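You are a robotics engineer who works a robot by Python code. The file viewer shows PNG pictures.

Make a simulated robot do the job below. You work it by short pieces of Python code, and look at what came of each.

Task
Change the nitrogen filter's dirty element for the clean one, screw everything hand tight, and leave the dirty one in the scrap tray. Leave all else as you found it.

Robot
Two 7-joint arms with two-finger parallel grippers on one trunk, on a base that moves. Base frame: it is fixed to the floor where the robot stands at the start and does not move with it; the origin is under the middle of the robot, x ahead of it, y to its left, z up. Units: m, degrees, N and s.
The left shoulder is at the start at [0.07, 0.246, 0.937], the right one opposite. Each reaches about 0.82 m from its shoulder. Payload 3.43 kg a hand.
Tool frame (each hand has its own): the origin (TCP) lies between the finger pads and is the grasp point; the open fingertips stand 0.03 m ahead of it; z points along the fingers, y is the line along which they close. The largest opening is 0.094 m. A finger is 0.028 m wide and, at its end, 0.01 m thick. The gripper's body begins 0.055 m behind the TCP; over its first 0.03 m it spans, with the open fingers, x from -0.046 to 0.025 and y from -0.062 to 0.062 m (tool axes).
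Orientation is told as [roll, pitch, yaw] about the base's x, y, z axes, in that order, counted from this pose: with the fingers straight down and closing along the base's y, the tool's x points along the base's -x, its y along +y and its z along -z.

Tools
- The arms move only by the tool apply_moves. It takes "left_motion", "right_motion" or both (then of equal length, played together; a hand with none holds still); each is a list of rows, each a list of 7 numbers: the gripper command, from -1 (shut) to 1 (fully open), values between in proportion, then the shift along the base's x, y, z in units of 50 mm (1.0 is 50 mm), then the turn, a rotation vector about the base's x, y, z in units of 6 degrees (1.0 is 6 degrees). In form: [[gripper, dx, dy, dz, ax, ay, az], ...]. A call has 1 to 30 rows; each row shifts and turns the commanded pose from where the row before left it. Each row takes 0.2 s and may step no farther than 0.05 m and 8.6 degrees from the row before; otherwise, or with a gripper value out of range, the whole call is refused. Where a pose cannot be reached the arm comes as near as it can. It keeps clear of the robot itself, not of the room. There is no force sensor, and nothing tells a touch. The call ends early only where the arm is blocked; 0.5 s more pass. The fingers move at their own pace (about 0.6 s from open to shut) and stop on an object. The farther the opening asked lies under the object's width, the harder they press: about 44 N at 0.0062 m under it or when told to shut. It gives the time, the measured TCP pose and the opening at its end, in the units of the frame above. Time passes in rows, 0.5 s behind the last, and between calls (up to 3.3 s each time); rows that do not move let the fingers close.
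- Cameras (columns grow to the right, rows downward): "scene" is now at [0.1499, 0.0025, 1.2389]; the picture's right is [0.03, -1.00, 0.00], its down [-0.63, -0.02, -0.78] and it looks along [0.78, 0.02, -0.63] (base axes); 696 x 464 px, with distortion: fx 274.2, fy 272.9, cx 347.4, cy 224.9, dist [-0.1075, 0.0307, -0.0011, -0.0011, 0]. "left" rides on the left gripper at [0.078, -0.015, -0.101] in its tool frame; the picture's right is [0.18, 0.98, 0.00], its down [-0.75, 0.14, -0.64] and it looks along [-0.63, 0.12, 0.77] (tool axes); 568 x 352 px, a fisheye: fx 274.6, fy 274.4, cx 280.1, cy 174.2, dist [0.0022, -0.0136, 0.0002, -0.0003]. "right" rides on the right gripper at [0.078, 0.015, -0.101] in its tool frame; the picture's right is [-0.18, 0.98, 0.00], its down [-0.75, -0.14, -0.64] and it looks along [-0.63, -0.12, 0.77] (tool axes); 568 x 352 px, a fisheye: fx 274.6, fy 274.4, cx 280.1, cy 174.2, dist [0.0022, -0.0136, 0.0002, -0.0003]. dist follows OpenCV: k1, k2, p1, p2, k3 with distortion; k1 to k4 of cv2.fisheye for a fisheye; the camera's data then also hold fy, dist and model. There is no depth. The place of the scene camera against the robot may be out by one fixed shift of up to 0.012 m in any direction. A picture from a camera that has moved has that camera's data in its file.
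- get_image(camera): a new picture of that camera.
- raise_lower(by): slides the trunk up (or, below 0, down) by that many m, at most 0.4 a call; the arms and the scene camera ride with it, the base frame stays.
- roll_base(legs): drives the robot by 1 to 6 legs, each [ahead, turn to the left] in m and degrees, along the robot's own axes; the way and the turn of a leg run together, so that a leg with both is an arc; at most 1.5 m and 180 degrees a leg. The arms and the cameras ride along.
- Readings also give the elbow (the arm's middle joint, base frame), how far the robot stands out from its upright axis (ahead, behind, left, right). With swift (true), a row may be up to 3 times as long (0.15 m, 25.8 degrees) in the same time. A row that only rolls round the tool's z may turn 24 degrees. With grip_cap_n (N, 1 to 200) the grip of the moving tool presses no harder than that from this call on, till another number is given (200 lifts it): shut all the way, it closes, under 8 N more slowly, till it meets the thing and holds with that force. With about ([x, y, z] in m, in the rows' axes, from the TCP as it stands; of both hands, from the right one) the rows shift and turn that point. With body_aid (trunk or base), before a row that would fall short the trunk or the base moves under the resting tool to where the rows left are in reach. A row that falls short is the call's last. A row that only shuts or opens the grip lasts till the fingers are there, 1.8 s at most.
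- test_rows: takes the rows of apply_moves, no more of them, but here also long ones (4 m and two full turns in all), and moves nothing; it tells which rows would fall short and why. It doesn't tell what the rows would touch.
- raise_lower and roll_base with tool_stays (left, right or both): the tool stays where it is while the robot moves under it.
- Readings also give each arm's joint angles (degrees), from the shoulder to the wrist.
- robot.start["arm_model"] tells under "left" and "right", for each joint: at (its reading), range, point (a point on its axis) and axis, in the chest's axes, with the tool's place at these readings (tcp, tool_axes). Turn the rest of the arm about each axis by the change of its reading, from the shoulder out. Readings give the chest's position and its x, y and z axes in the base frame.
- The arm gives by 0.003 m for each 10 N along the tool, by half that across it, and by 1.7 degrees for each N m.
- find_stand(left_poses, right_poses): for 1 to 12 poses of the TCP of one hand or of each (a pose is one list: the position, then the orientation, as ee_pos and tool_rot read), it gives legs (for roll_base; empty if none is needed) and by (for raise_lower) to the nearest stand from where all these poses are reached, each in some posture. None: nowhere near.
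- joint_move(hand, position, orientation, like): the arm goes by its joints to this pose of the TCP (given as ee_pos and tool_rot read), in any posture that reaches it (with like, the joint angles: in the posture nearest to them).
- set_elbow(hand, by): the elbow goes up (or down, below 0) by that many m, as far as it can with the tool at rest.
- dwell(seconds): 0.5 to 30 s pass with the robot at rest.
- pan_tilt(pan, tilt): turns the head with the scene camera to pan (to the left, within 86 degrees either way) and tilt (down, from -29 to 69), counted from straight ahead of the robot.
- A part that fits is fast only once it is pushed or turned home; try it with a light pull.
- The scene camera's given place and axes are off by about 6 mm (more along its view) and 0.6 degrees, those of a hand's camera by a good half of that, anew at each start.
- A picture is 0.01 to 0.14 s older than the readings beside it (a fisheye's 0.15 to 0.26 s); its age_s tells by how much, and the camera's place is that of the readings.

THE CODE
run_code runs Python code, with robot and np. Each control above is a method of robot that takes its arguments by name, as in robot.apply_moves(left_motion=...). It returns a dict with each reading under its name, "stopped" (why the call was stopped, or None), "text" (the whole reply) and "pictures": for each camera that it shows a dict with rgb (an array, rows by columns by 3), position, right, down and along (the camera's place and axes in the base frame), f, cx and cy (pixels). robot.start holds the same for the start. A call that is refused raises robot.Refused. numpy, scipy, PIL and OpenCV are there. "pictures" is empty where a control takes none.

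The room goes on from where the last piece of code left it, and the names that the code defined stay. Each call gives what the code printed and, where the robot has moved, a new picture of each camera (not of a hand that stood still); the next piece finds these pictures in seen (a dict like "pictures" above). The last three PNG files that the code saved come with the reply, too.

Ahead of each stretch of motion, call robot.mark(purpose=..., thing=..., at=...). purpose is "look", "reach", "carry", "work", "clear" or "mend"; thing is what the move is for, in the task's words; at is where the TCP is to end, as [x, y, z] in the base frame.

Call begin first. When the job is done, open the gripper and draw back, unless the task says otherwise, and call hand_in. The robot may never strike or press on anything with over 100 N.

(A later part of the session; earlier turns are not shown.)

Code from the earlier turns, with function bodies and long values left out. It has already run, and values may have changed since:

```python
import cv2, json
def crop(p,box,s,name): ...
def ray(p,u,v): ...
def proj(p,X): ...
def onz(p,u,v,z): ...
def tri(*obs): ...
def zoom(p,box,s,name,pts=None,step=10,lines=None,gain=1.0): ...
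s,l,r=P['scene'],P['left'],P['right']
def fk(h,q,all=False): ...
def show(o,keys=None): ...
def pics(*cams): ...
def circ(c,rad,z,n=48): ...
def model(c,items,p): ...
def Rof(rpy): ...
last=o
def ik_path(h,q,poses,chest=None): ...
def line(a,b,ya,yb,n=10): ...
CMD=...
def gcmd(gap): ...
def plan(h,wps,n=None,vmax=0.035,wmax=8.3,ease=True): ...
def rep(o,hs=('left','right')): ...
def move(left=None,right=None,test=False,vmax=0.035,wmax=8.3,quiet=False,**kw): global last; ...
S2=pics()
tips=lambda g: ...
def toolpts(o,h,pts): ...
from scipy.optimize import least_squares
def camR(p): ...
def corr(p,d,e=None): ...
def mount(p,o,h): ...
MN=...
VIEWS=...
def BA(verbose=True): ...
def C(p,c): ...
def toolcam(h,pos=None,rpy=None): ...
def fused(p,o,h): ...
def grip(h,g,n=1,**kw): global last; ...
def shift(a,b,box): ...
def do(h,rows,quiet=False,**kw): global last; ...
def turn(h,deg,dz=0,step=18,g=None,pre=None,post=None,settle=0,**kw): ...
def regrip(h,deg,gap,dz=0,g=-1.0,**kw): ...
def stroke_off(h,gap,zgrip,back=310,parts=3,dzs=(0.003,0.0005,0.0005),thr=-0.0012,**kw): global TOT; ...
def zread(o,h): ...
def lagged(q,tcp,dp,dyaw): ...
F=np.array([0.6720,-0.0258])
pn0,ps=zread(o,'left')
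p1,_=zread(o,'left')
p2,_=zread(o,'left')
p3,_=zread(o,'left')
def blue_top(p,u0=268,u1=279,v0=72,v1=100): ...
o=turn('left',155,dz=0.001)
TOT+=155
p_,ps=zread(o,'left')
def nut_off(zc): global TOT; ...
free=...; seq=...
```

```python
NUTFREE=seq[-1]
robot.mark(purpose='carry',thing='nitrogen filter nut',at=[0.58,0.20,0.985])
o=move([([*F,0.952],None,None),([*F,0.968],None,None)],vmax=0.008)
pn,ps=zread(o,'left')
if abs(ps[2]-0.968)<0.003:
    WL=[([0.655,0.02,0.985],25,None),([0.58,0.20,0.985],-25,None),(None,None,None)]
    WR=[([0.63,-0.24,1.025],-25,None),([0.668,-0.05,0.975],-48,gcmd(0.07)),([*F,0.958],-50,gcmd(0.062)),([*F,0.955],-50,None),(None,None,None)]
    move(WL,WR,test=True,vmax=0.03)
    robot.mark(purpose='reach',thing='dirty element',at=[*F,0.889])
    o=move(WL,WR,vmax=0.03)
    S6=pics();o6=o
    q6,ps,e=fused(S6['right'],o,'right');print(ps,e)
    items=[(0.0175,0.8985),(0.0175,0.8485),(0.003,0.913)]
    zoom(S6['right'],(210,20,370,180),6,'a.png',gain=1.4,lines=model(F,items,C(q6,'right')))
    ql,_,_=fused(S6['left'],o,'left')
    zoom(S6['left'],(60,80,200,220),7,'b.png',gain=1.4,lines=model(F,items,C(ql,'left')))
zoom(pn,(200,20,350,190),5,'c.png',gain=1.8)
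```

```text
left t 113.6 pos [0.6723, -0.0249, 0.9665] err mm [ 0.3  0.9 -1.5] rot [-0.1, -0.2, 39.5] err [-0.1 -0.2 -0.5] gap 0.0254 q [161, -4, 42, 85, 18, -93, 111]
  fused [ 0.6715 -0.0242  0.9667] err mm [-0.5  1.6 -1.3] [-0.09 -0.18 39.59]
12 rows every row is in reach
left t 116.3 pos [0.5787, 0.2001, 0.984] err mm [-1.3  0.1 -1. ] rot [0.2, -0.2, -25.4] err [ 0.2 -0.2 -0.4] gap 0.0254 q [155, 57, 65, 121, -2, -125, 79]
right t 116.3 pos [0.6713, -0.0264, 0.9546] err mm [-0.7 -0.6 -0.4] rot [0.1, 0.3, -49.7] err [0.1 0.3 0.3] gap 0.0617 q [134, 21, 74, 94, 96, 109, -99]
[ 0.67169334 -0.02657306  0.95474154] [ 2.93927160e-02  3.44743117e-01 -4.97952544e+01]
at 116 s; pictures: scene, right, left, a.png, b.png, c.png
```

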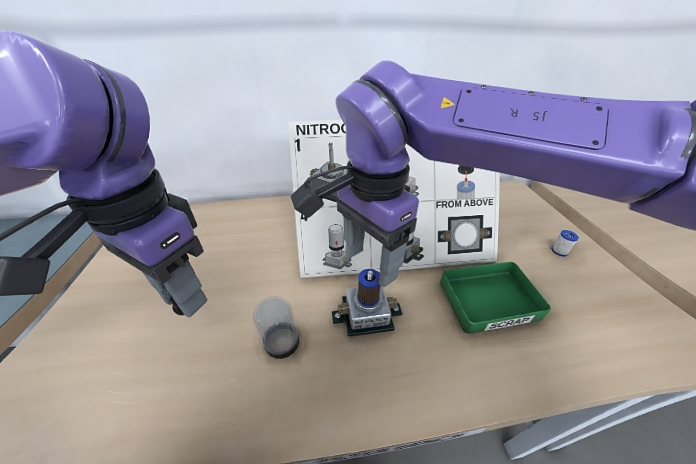

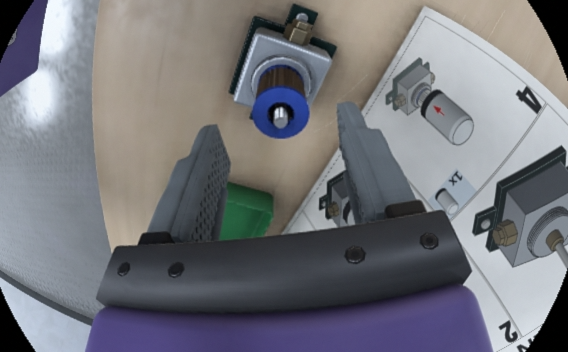

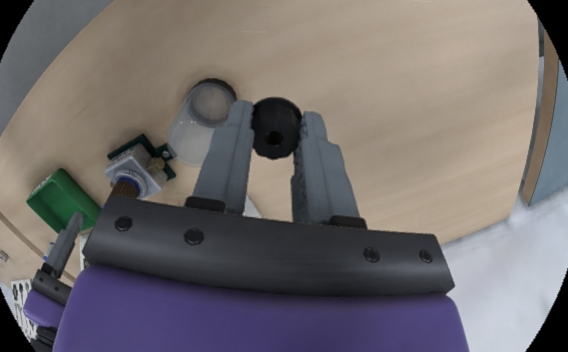

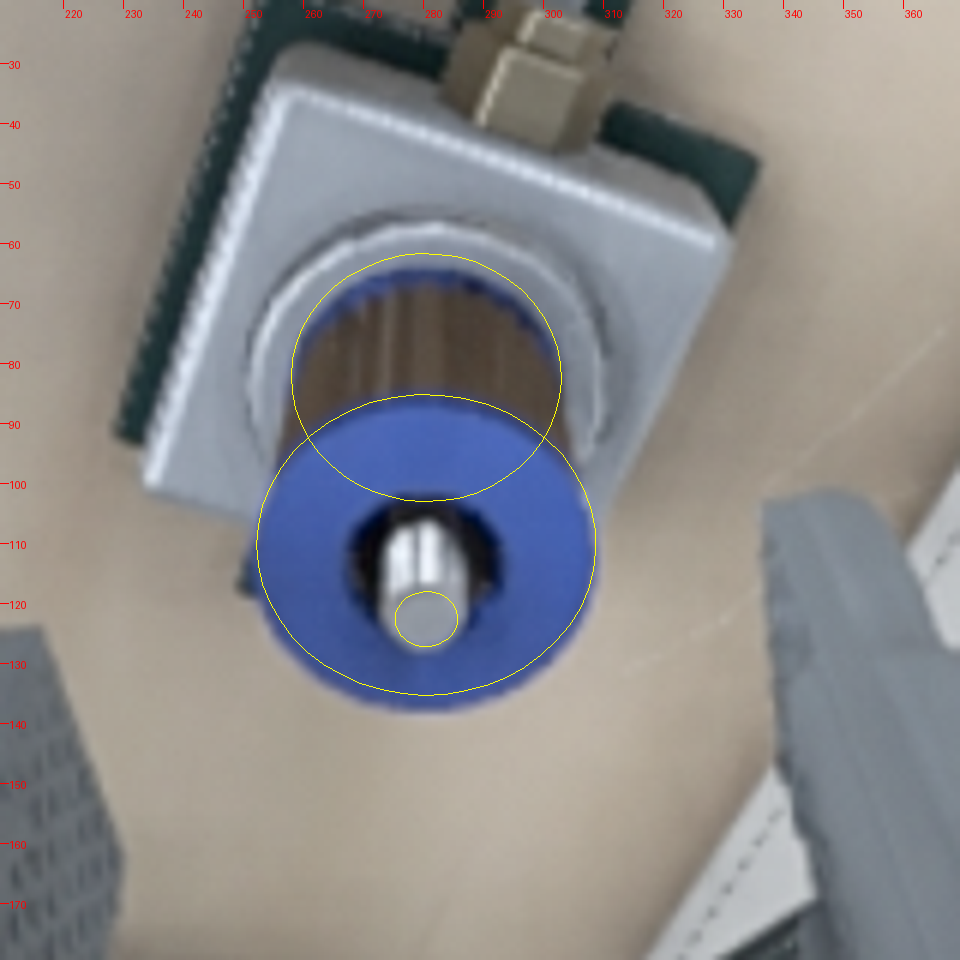

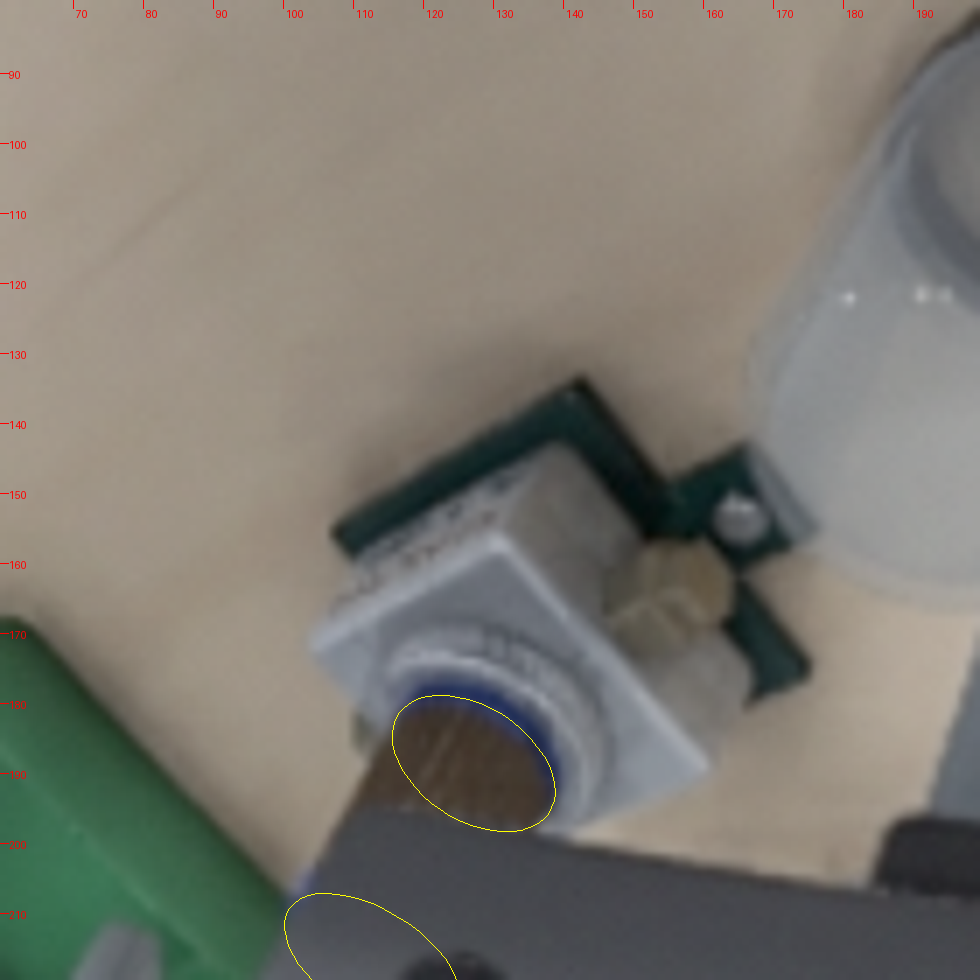

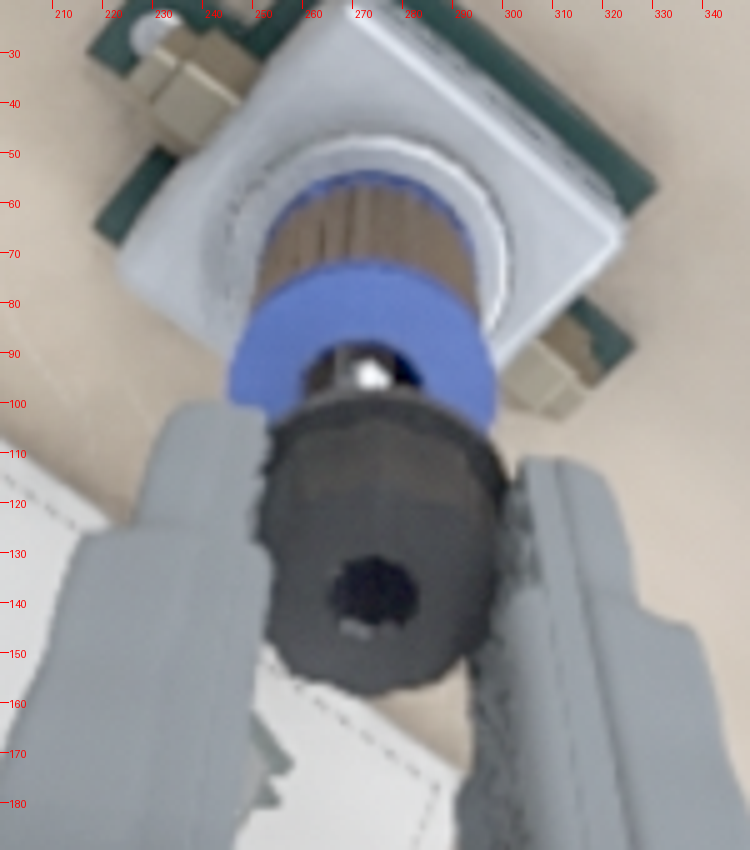

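```python
VIEWS['r6']=(q6,'right',dict(FLt=(256.3,34.7),BLt=(328.8,60),FRt=(234.7,99.5)))
VIEWS['l6']=(ql,'left',dict(FLt=(130.5,156.5),BLt=(159.7,189),FRt=(104.7,171),sL=(165.3,153.3)))
D,E,X=BA(False)
q=corr(q6,D['right'],E['r6'])
for z in(0.897,0.8985,0.90): print(onz(q,280.3,113,z),onz(C(q6,'right'),280.3,113,z))
zoom(S6['scene'],(540,220,595,270),16,'a.png')
zoom(S2['right'],(215,200,260,245),16,'b.png')
```

```text
left [3.4 2.8 1.8] [-0.17  0.26 -0.1 ]
right [ 0.4 -1.   2.9] [-0.12 -0.18 -0.01]
scene [1.6 7.8 8.1] [-0.07 -0.11  0.26]
FRt [ 0.6466 -0.0607  0.8369] [0.4 0.5 1.4]
FLt [ 0.637  -0.0013  0.8372] [0.4 0.5 1.4]
BLt [0.6962 0.0094 0.837 ] [0.5 0.5 1.4]
BRt [ 0.7078 -0.0506  0.8371] [0.5 0.5 1.4]
nut [ 0.6717 -0.026   0.9157] [0.4 0.4 1.3]
sR [ 0.6811 -0.0773  0.8037] [1.1 0.8 2.3]
sL [0.6636 0.0258 0.8057] [0.5 0.7 1.7]
pFL [0.6262 0.007  0.8013] [0.9 0.7 1.9]
fp [-0.3  0.9 -0.5 -0.1] cost 37.027521547812725
[ 0.67225412 -0.02632813  0.897     ] [ 0.67263986 -0.0273211   0.897     ]
[ 0.67188136 -0.02566492  0.8985    ] [ 0.67226614 -0.02665587  0.8985    ]
[ 0.67150859 -0.02500171  0.9       ] [ 0.67189243 -0.02599064  0.9       ]
at 116 s; pictures: a.png, b.png
```

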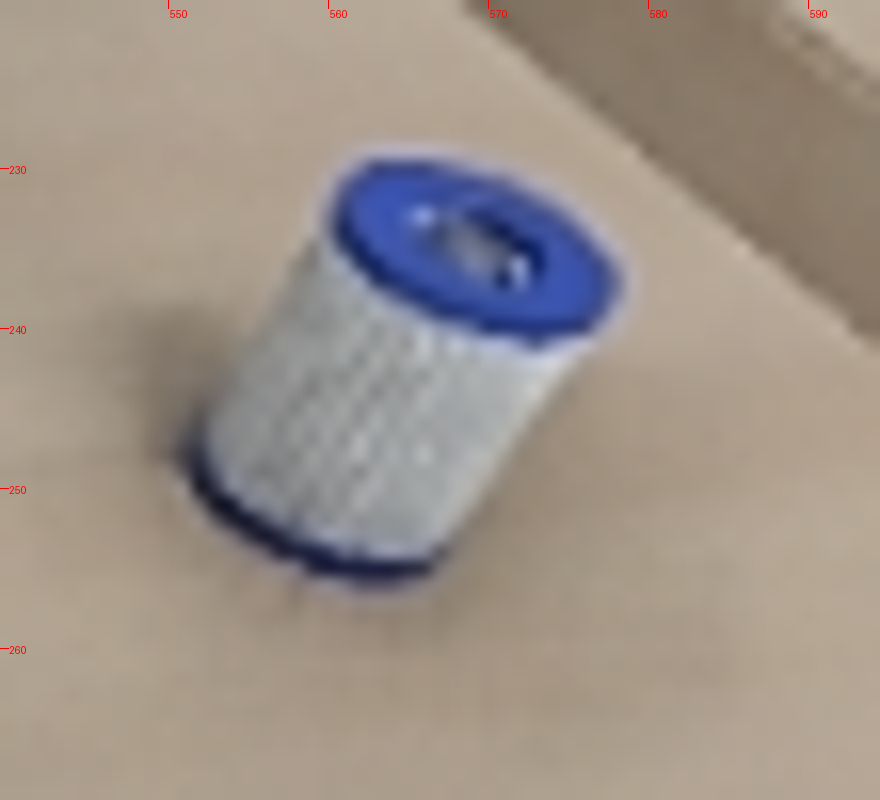

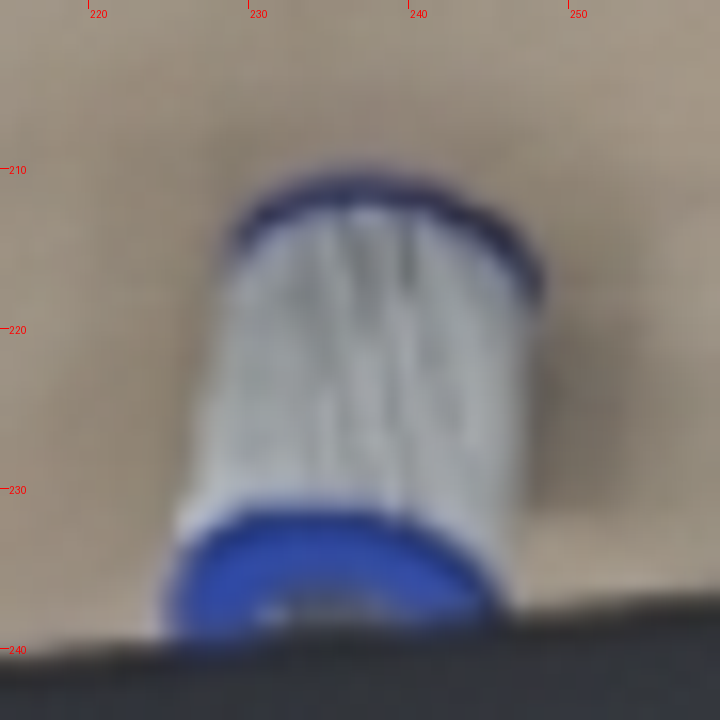

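```python
sc=C(S6['scene'],'scene');rc=corr(VIEWS['r2'][0],D['right'],E['r2'])
print('clean',onz(sc,569.3,235,0.8515),onz(rc,235,239.3,0.8515),onz(corr(s,D['scene'],E['s0']),520.5,181.7,0.8515))
T=[onz(sc,u,v,0.837) for u,v in((441,269),(514,262),(551,308),(468,325))];print(np.round(T,3),np.mean(T,0))
T=[onz(rc,u,v,0.837) for u,v in((244,111),(301,167),(398,105),(352,32))];print(np.round(T,3),np.mean(T,0))
FR=np.array([0.6725,-0.0258])
o=move(right=[([*FR,0.90],-50,None),([*FR,0.892],-50,gcmd(0.052)),([*FR,0.8895],-50,None)],vmax=0.02)
pa,ps=zread(o,'right')
o=grip('right',-1.0,grip_cap_n=22)
pd,psd=zread(o,'right');od=o
zoom(pa,(210,50,370,220),5,'a.png',gain=1.4);zoom(pd,(210,50,370,220),5,'b.png',gain=1.4)
```

```text
clean [ 0.83090571 -0.47940004  0.8515    ] [ 0.837252   -0.48570064  0.8515    ] [ 0.8262519  -0.47766842  0.8515    ]
[[ 0.746 -0.169  0.837]
 [ 0.764 -0.324  0.837]
 [ 0.654 -0.342  0.837]
 [ 0.625 -0.185  0.837]] [ 0.69710381 -0.2550274   0.837     ]
[[ 0.657 -0.341  0.837]
 [ 0.765 -0.322  0.837]
 [ 0.739 -0.174  0.837]
 [ 0.633 -0.191  0.837]] [ 0.69856588 -0.25691985  0.837     ]
right t 117.8 pos [0.6736, -0.0267, 0.8888] err mm [ 1.1 -0.9 -0.7] rot [0.1, 0.2, -49.7] err [0.1 0.2 0.3] gap 0.052 q [128, 23, 72, 100, 93, 100, -91]
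  fused [ 0.6725 -0.0268  0.8889] err mm [-0.  -1.  -0.6] [ 1.000e-02  2.300e-01 -4.969e+01]
right t 118.7 pos [0.6738, -0.0266, 0.8883] err mm [ 1.3 -0.8 -1.2] rot [0.1, 0.2, -49.7] err [0.1 0.2 0.3] gap 0.0352 q [128, 23, 72, 100, 93, 100, -91]
  fused [ 0.6727 -0.0267  0.8885] err mm [ 0.2 -0.9 -1. ] [  0.     0.23 -49.7 ]
at 119 s; pictures: scene, right, a.png, b.png
```

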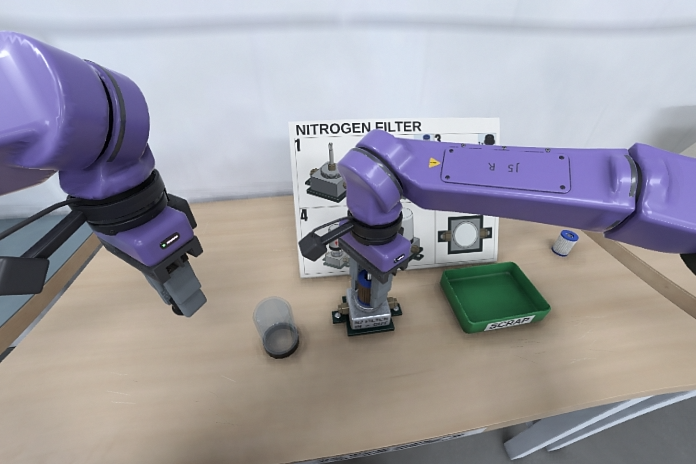

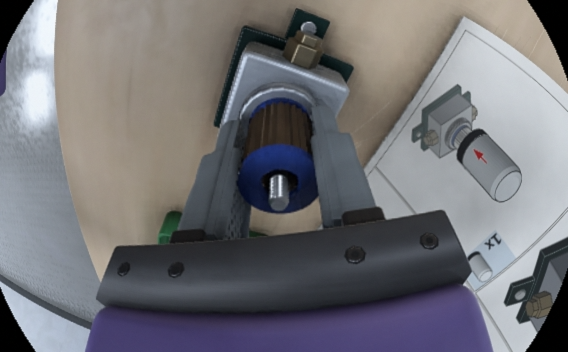

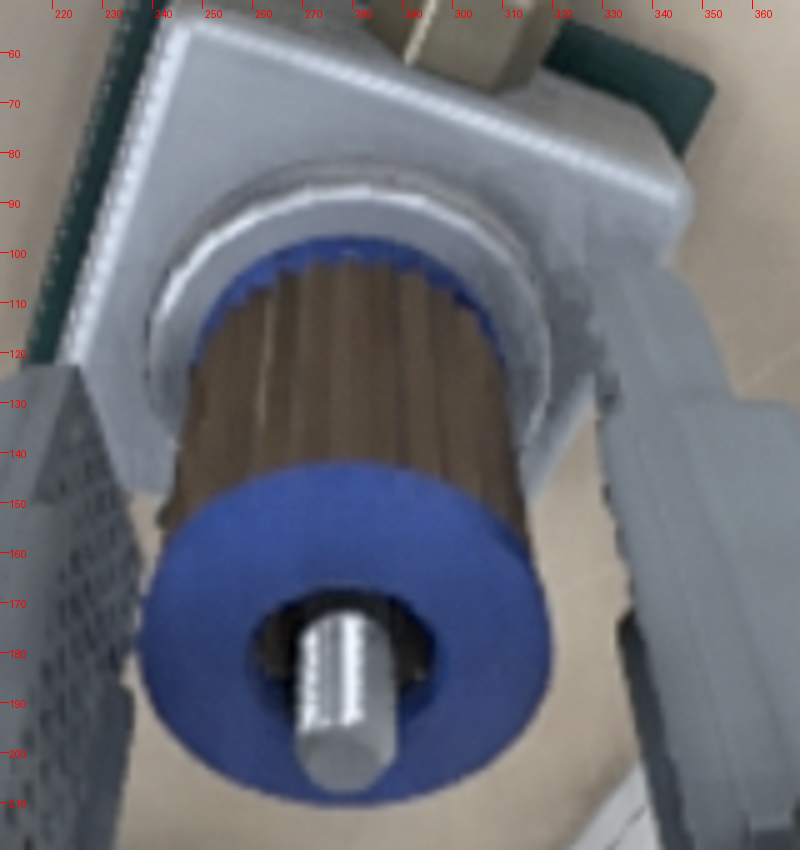

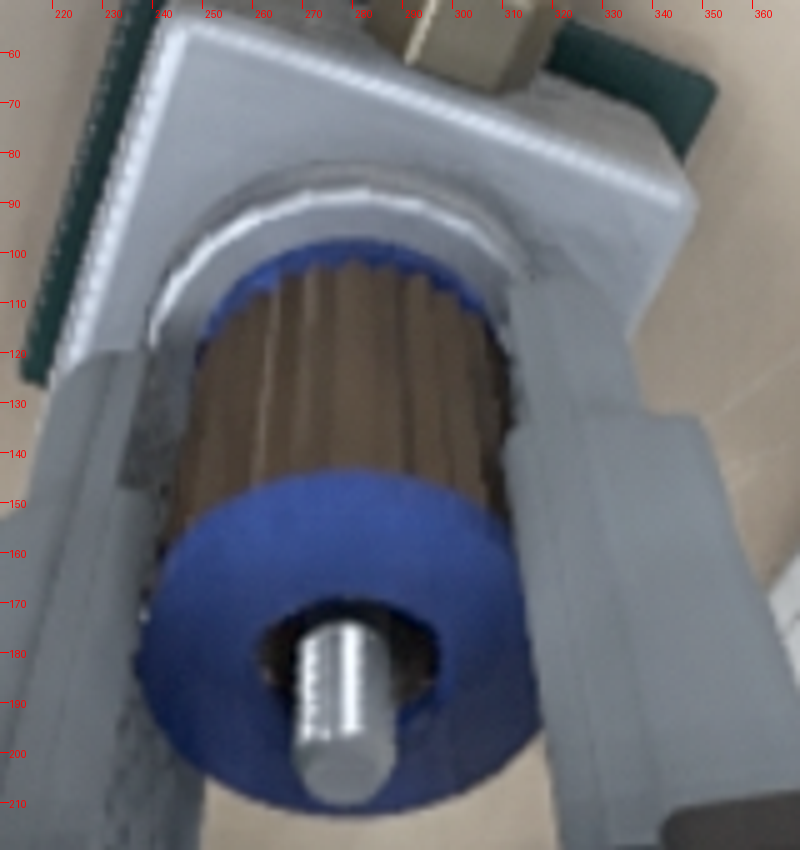

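```python
TRAY=np.array([0.698,-0.256])
robot.mark(purpose='carry',thing='dirty element',at=[*TRAY,0.846])
o=move(right=[([*FR,0.907],None,None),(None,None,None)],vmax=0.006)
pa,ps=zread(o,'right')
print(shift(pd,pa,(255,135,305,165)))
zoom(pa,(210,50,370,220),5,'a.png',gain=1.4)
```

```text
right t 119.8 pos [0.6734, -0.0257, 0.9064] err mm [ 0.9  0.1 -0.6] rot [0.1, 0.2, -49.7] err [0.1 0.2 0.3] gap 0.0348 q [130, 22, 73, 98, 94, 103, -93]
  fused [ 0.6728 -0.0262  0.9062] err mm [ 0.3 -0.4 -0.8] [  0.06   0.19 -49.73]
(array([-0.42,  0.45]), np.float32(0.99))
at 120 s; pictures: scene, right, a.png
```

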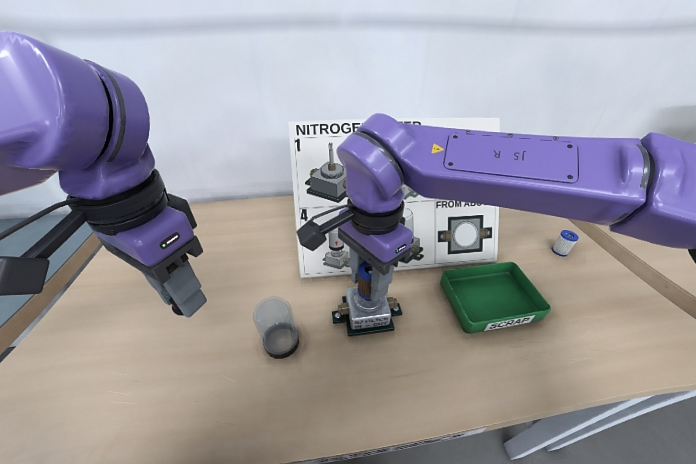

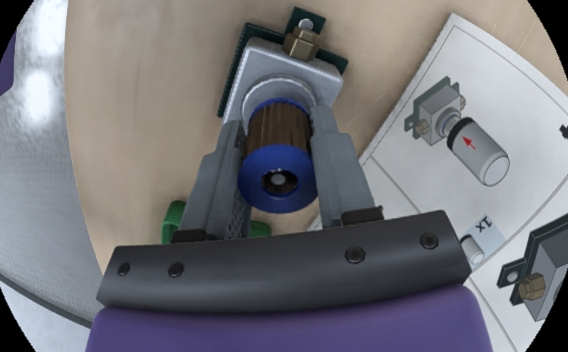

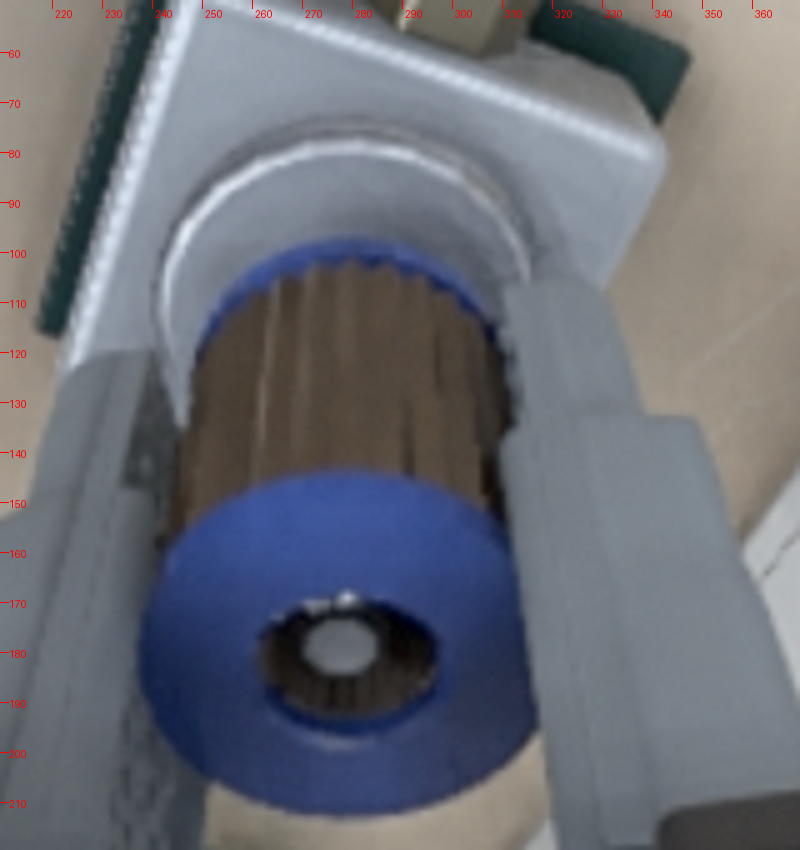

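```python
REF_EL=pa
W=[([*FR,0.96],None,None),([FR[0]+0.001,FR[1]-0.008,0.974],None,None),([0.68,-0.10,0.968],None,None),([0.694,-0.22,0.92],None,None),([*TRAY,0.885],None,None),([*TRAY,0.858],None,None),([*TRAY,0.851],None,None),([*TRAY,0.849],None,None)]
move(right=W,test=True,vmax=0.025)
o=move(right=W,vmax=0.025)
pa,ps=zread(o,'right')
o=move(right=[([*TRAY,0.8435],None,None),(None,None,None)],vmax=0.003)
pb2,ps=zread(o,'right')
zoom(pa,(150,20,420,240),3,'a.png',gain=1.4);zoom(pb2,(150,20,420,240),3,'b.png',gain=1.4)
zoom(pics('scene')['scene'],(325,245,410,340),10,'c.png')
```

```text
20 rows every row is in reach
right t 124.5 pos [0.699, -0.2572, 0.8508] err mm [ 1.  -1.2  1.8] rot [0.1, 0.3, -49.7] err [0.1 0.3 0.3] gap 0.0348 q [135, 58, 55, 112, 80, 104, -117]
  fused [ 0.6982 -0.257   0.85  ] err mm [ 0.2 -1.   1. ] [ 4.000e-02  3.000e-01 -4.975e+01]
right t 125.2 pos [0.6977, -0.2552, 0.8438] err mm [-0.3  0.8  0.3] rot [0.0, 0.3, -49.7] err [0.  0.3 0.3] gap 0.0348 q [135, 58, 55, 112, 80, 104, -117]
  fused [ 0.6975 -0.2559  0.8436] err mm [-0.5  0.1  0.1] [-4.000e-02  2.800e-01 -4.975e+01]
at 125 s; pictures: scene, right, a.png, b.png, c.png
```

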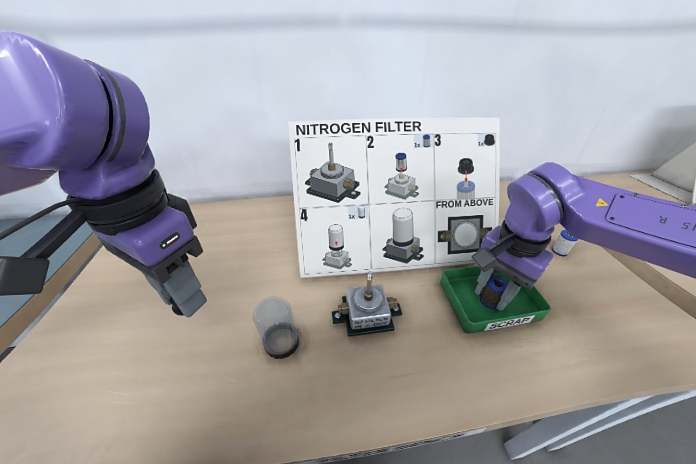

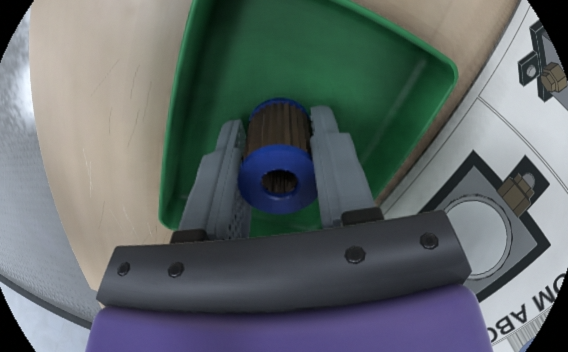

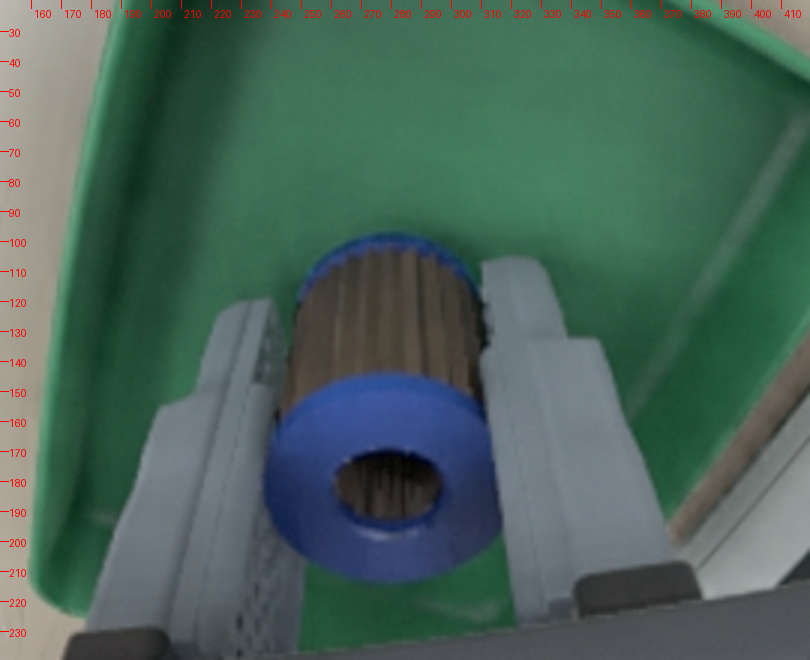

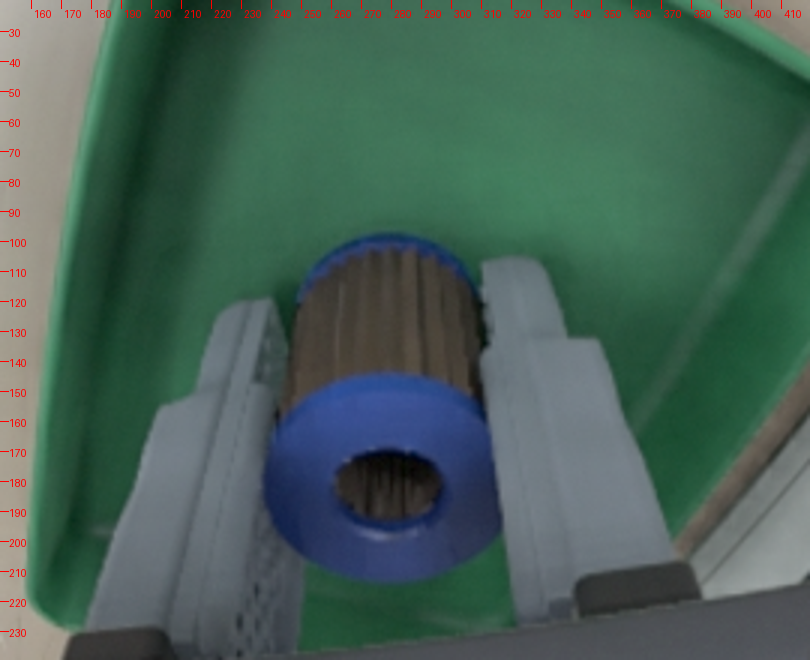

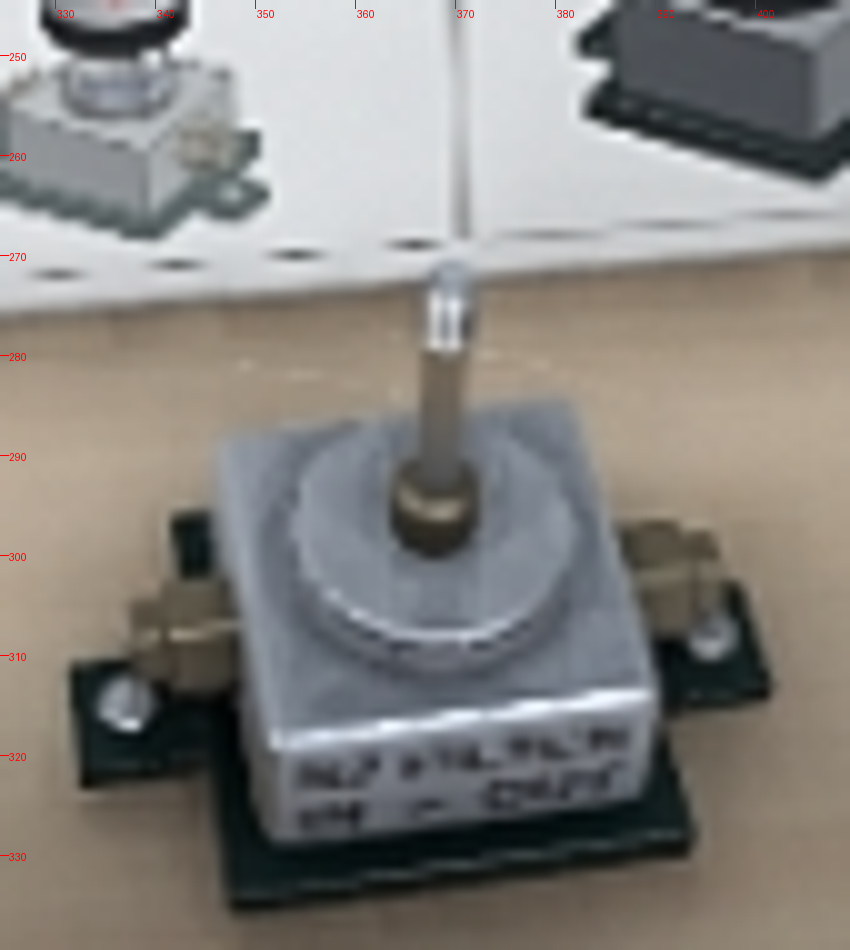

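```python
o=move(right=[([*TRAY,0.8418],None,None)],vmax=0.003)
robot.mark(purpose='clear',thing='dirty element',at=[*TRAY,0.90])
o=grip('right',gcmd(0.05))
CL=np.array([0.836,-0.485])
robot.mark(purpose='reach',thing='clean element',at=[*CL,0.842])
W=[([*TRAY,0.888],None,None),([0.708,-0.28,0.912],None,None),([0.81,-0.45,0.915],None,gcmd(0.066)),([*CL,0.905],None,None),([*CL,0.902],None,None),(None,None,None)]
move(right=W,test=True,vmax=0.03)
o=move(right=W,vmax=0.03)
pc,ps=zread(o,'right');qc=C(fused(pc,o,'right')[0],'right')
zoom(pc,(210,30,370,180),6,'a.png',lines=model(CL,[(0.0175,0.8515),(0.0175,0.8015),(0.008,0.8515)],qc))
```

```text
right t 125.9 pos [0.6992, -0.257, 0.8426] err mm [ 1.2 -1.   0.8] rot [0.1, 0.2, -49.7] err [0.1 0.2 0.3] gap 0.0348 q [135, 58, 55, 112, 80, 104, -116]
right t 126.5 pos [0.698, -0.2556, 0.8422] err mm [0.  0.4 0.4] rot [0.0, 0.2, -49.7] err [0.  0.2 0.3] gap 0.0499 q [134, 58, 55, 112, 80, 103, -116]
15 rows right hand would fall short: row 13 (row 13: joint 7 at its end (1 is at the shoulder); short by 0.006 m and 0.0 degrees; another posture of the arm reaches the last pose; with body_aid the robot looks for a place from which the rows are in reach)
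right t 130.1 pos [0.8319, -0.4835, 0.9057] err mm [-4.1  1.5  3.7] rot [0.1, -0.2, -50.0] err [ 0.1 -0.2  0. ] gap 0.066 q [130, 41, 36, 49, 91, 112, -172]
  fused [ 0.8316 -0.4831  0.9049] err mm [-4.4  1.9  2.9] [  0.06  -0.22 -49.99]
at 130 s; pictures: scene, right, a.png
```

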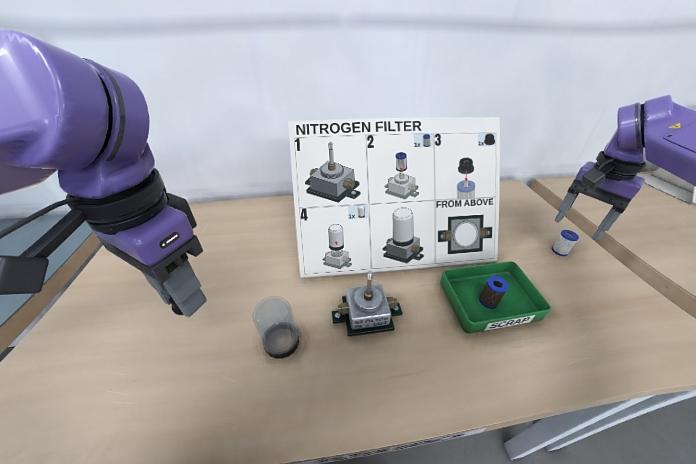

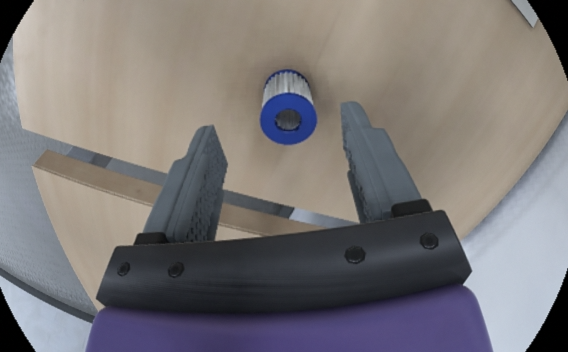

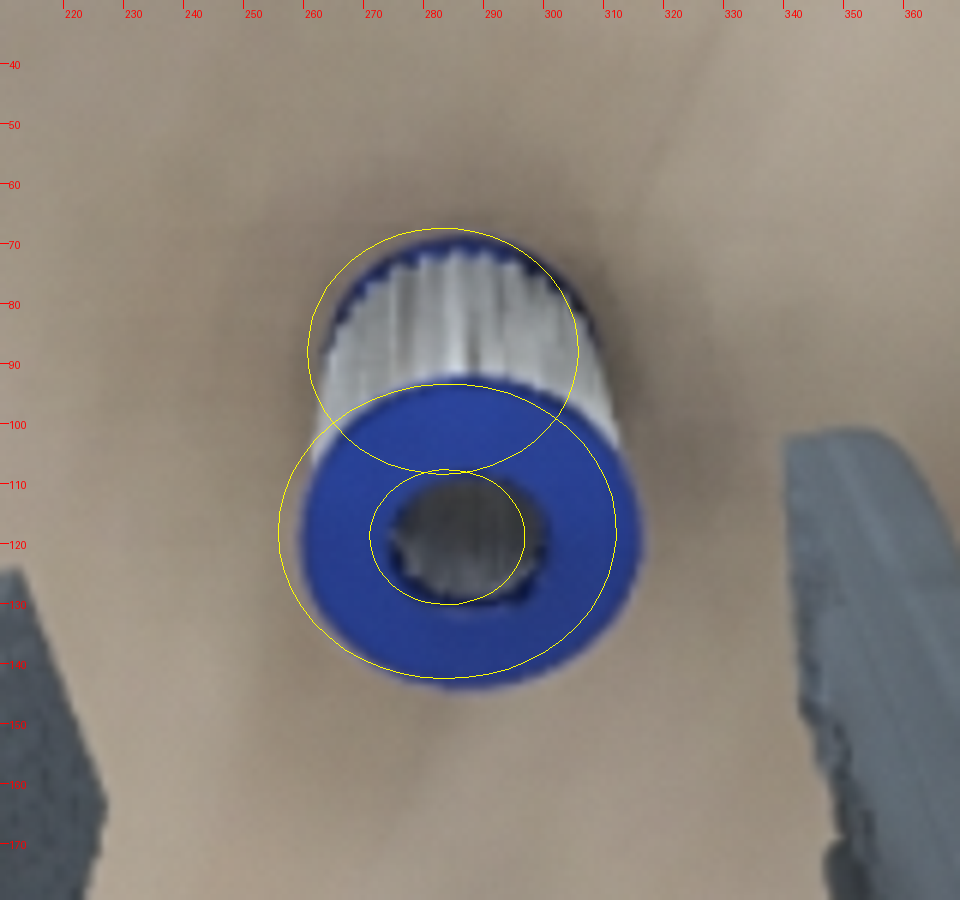

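```python
print(o['text'])
CLm=onz(qc,287.8,119.5,0.8515);print(CLm)
CMD['right']['p']=np.array([0.8317,-0.4833,0.9053])  # assume the aim was reset to the pose reached
CL=CLm[:2]
W=[([*CL,0.885],-66,None),([*CL,0.862],-66,None),([*CL,0.858],-66,None),(None,None,None)]
rows=plan('right',W,vmax=0.02)[0];t_=robot.test_rows(right_motion=rows)['text'];print(t_)
if 'every' in t_:
    o=move(right=W,vmax=0.02)
    pc,ps=zread(o,'right');qc=C(fused(pc,o,'right')[0],'right')
    zoom(pc,(210,50,370,220),5,'a.png',lines=model(CL,[(0.0178,0.8515),(0.0178,0.8015),(0.008,0.8515)],qc))
```

```text
t: 130.1
left_ee_pos: [0.5785, 0.2002, 0.9841]
left_tool_rot: [0.1, -0.1, -25.4]
left_finger_gap: 0.0254
left_joint angles: [155.4, 56.9, 64.7, 121.2, -2.1, -124.8, 78.9]
left_elbow: [0.404, 0.4758, 1.0939]
right_ee_pos: [0.8319, -0.4835, 0.9057]
right_tool_rot: [0.1, -0.2, -50.0]
right_finger_gap: 0.066
right_joint angles: [130.2, 41.2, 35.8, 49.3, 90.8, 112.1, -172.4]
right_elbow: [0.4999, -0.4247, 1.0638]
right hand out of reach, approached as far as the arm can: row 13 (row 13: joint 7 at its end (1 is at the shoulder); short by 0.004 m and 0.0 degrees)
right joints allow a turn about the tool's z of: [340.0, 0.0]
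trunk travel left (down, up): [-0.517, 0.323]
robot x, y, heading: [0.2381, 0.0012, -0.2]
stands out: [0.65, 0.272, 0.547, 0.54]
chest position: [0.2424, -0.0005, 0.9353]
chest axes: [[1.0, -0.003, -0.0001], [0.003, 1.0, 0.0], [0.0001, 0.0, 1.0]]
head pan, tilt: [1.5, 38.7]
[ 0.83808442 -0.48399139  0.8515    ]
every row is in reach
right t 131.6 pos [0.8399, -0.4845, 0.8582] err mm [ 1.8 -0.5  0.2] rot [-0.1, -0.2, -66.2] err [-0.1 -0.2 -0.2] gap 0.066 q [125, 43, 38, 51, 92, 106, -152]
  fused [ 0.8388 -0.484   0.8584] err mm [0.7 0.  0.4] [ -0.09  -0.19 -66.2 ]
at 132 s; pictures: scene, right, a.png
```

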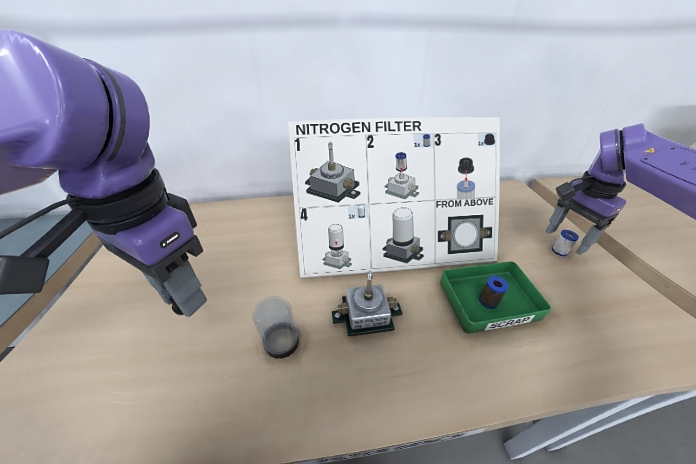

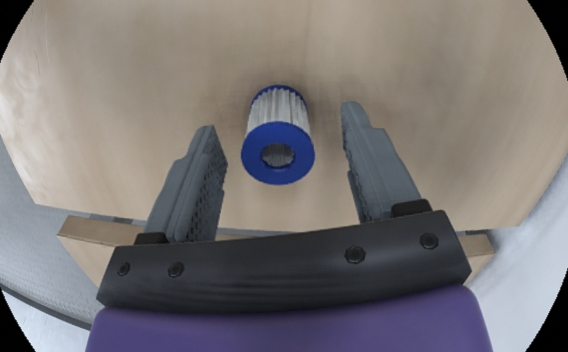

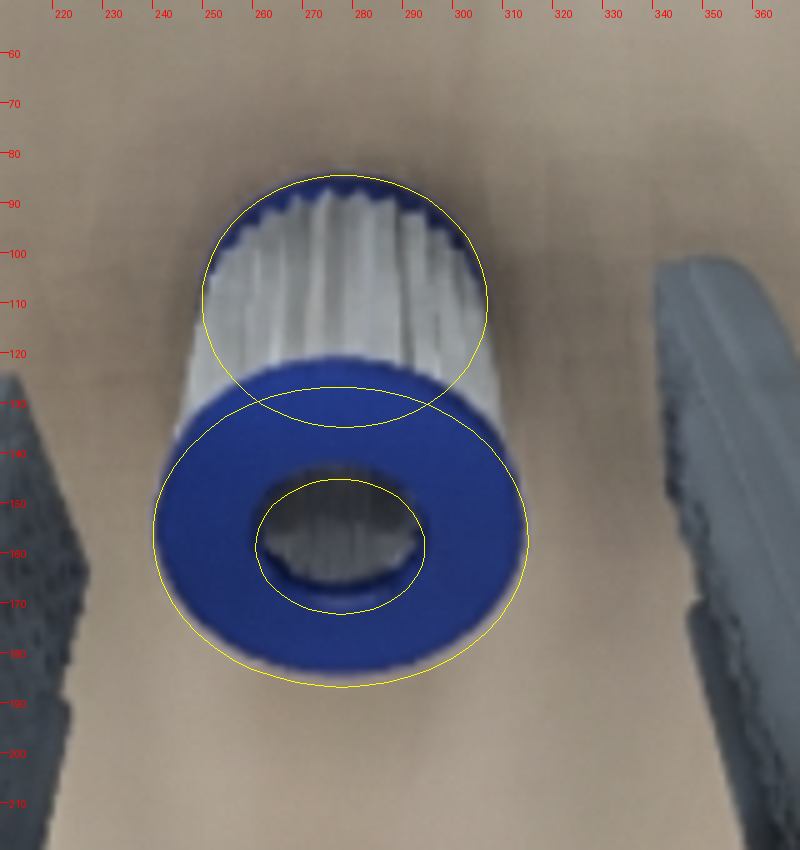

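```python
MR=corr(MN['right'],D['right'])
def edge_pts(p,cu,cv,angs,rmin,rmax):
    a=p['rgb'].astype(np.float32);b=cv2.GaussianBlur((a[...,2]-a[...,0])/(a.sum(2)+30),(0,0),0.6);out=[]
    for t in np.radians(angs):
        rr=np.arange(rmin,rmax,0.25);u=(cu+rr*np.cos(t)).astype(np.float32);v=(cv+rr*np.sin(t)).astype(np.float32)
        s_=cv2.remap(b,u[None],v[None],cv2.INTER_LINEAR)[0];i=np.argmin(np.gradient(cv2.GaussianBlur(s_[None],(0,0),2)[0]))
        out.append((u[i],v[i]))
    return np.array(out)
def fit_el(p,cu,cv,vb,rt,rb,top_angs=range(30,151,10),r=0.018,h=None,name=None):
    top=edge_pts(p,cu,cv,top_angs,rt*0.68,rt*1.2); near=edge_pts(p,cu,cv,range(230,311,10),rt*0.68,rt*1.2); bot=edge_pts(p,cu,vb,range(230,311,10),rb*0.8,rb*1.25)
    def res(x):
        out=[]
        for pts,z in((top,x[2]),(near,x[2]+0.0035),(bot,x[2]+(h or x[3]))):
            for u,v in pts:
                X_=onz(MR,u,v,z);out.append(np.hypot(X_[0]-x[0],X_[1]-x[1])-r)
        return np.r_[np.array(out)*1e3,(x[3]-0.05)*10]
    S=least_squares(res,[0,0,0,0.05],x_scale=1e-3,loss='soft_l1',f_scale=0.3)
    if name: zoom(p,(210,50,370,220),5,name,pts=np.r_[top,near,bot])
    return (S.x*1e3).round(1),np.abs(S.fun).mean().round(2)
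print('dirty',fit_el(REF_EL,279,179,126,40,29,name='a.png'))
print('clean',fit_el(pc,278,153,111,36,27,top_angs=range(0,181,10),name='b.png'))
print('clean h',fit_el(pc,278,153,111,36,27,top_angs=range(0,181,10),h=0.05),fit_el(REF_EL,279,179,126,40,29,h=0.05))
```

```text
dirty (array([  0.8,   0.2, -11. ,  47.7]), np.float64(0.11))
clean (array([-1.9, -1.2, 12. , 50.5]), np.float64(0.07))
clean h (array([-1.7, -1.2, 11.8, 50. ]), np.float64(0.08)) (array([-0.4, -0. , -9.9, 50. ]), np.float64(0.25))
at 132 s; pictures: a.png, b.png
```

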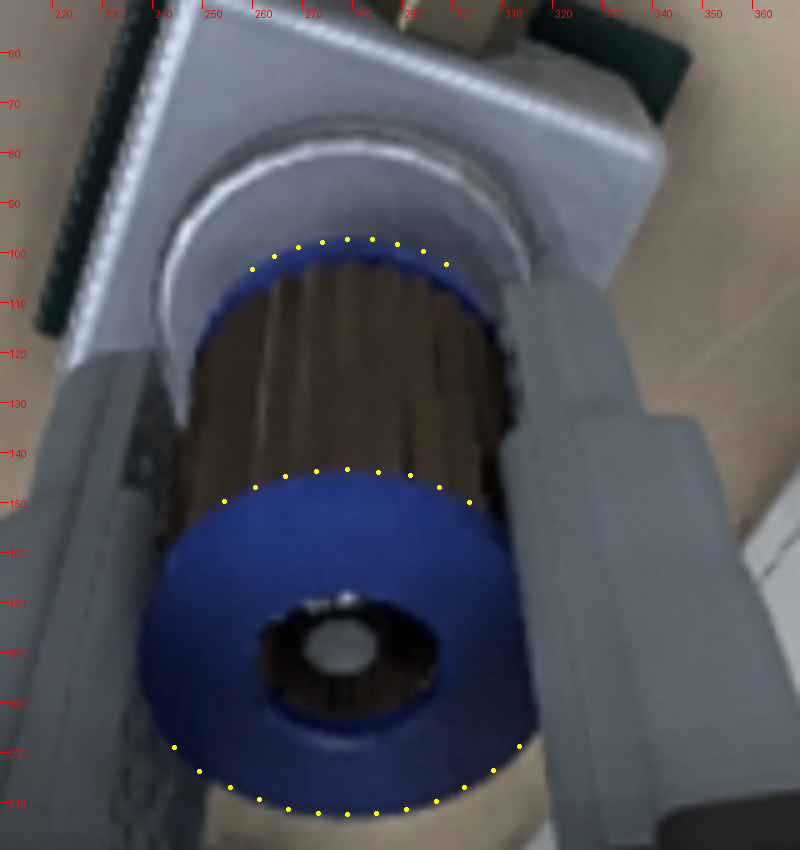

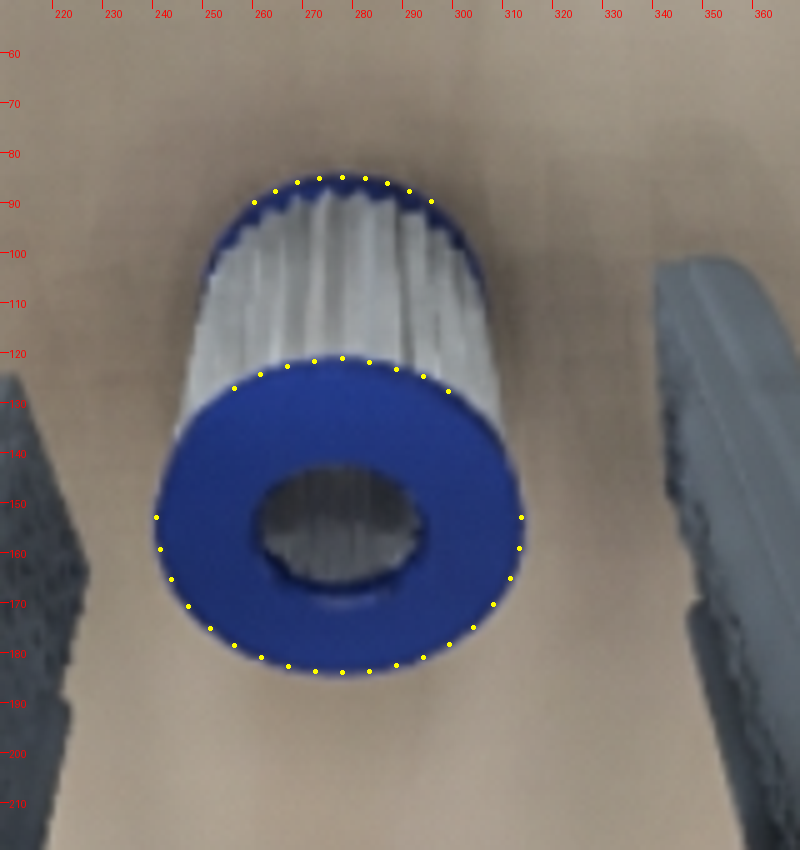

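```python
CL2=CL+np.array([-0.0011,-0.0005])
o=move(right=[([*CL2,0.844],None,gcmd(0.05)),([*CL2,0.841],None,None),(None,None,None)],vmax=0.015)
pc2,ps=zread(o,'right')
print('clean',fit_el(pc2,279,179,126,40,29,name='a.png'),fit_el(pc2,279,179,126,40,29,h=0.05))
def vs(p): return [edge_pts(p,279,c_,[a],lo,hi)[0,1].round(1) for c_,a,lo,hi in((179,90,27,46),(179,270,27,46),(126,270,22,36))]
print(vs(pc2),vs(REF_EL))
```

```text
right t 132.5 pos [0.8393, -0.4832, 0.8406] err mm [ 2.3  1.3 -0.4] rot [-0.1, -0.2, -66.1] err [-0.1 -0.2 -0.1] gap 0.0497 q [125, 44, 37, 53, 94, 102, -150]
  fused [ 0.8386 -0.4832  0.8409] err mm [ 1.6  1.3 -0.1] [ -0.07  -0.22 -66.12]
clean (array([-2.1, -0.5, -5.8, 50.1]), np.float64(0.06)) (array([-2.1, -0.5, -5.8, 50. ]), np.float64(0.06))
[np.float32(208.5), np.float32(142.5), np.float32(96.5)] [np.float32(212.5), np.float32(143.5), np.float32(97.2)]
at 133 s; pictures: scene, right, a.png
```

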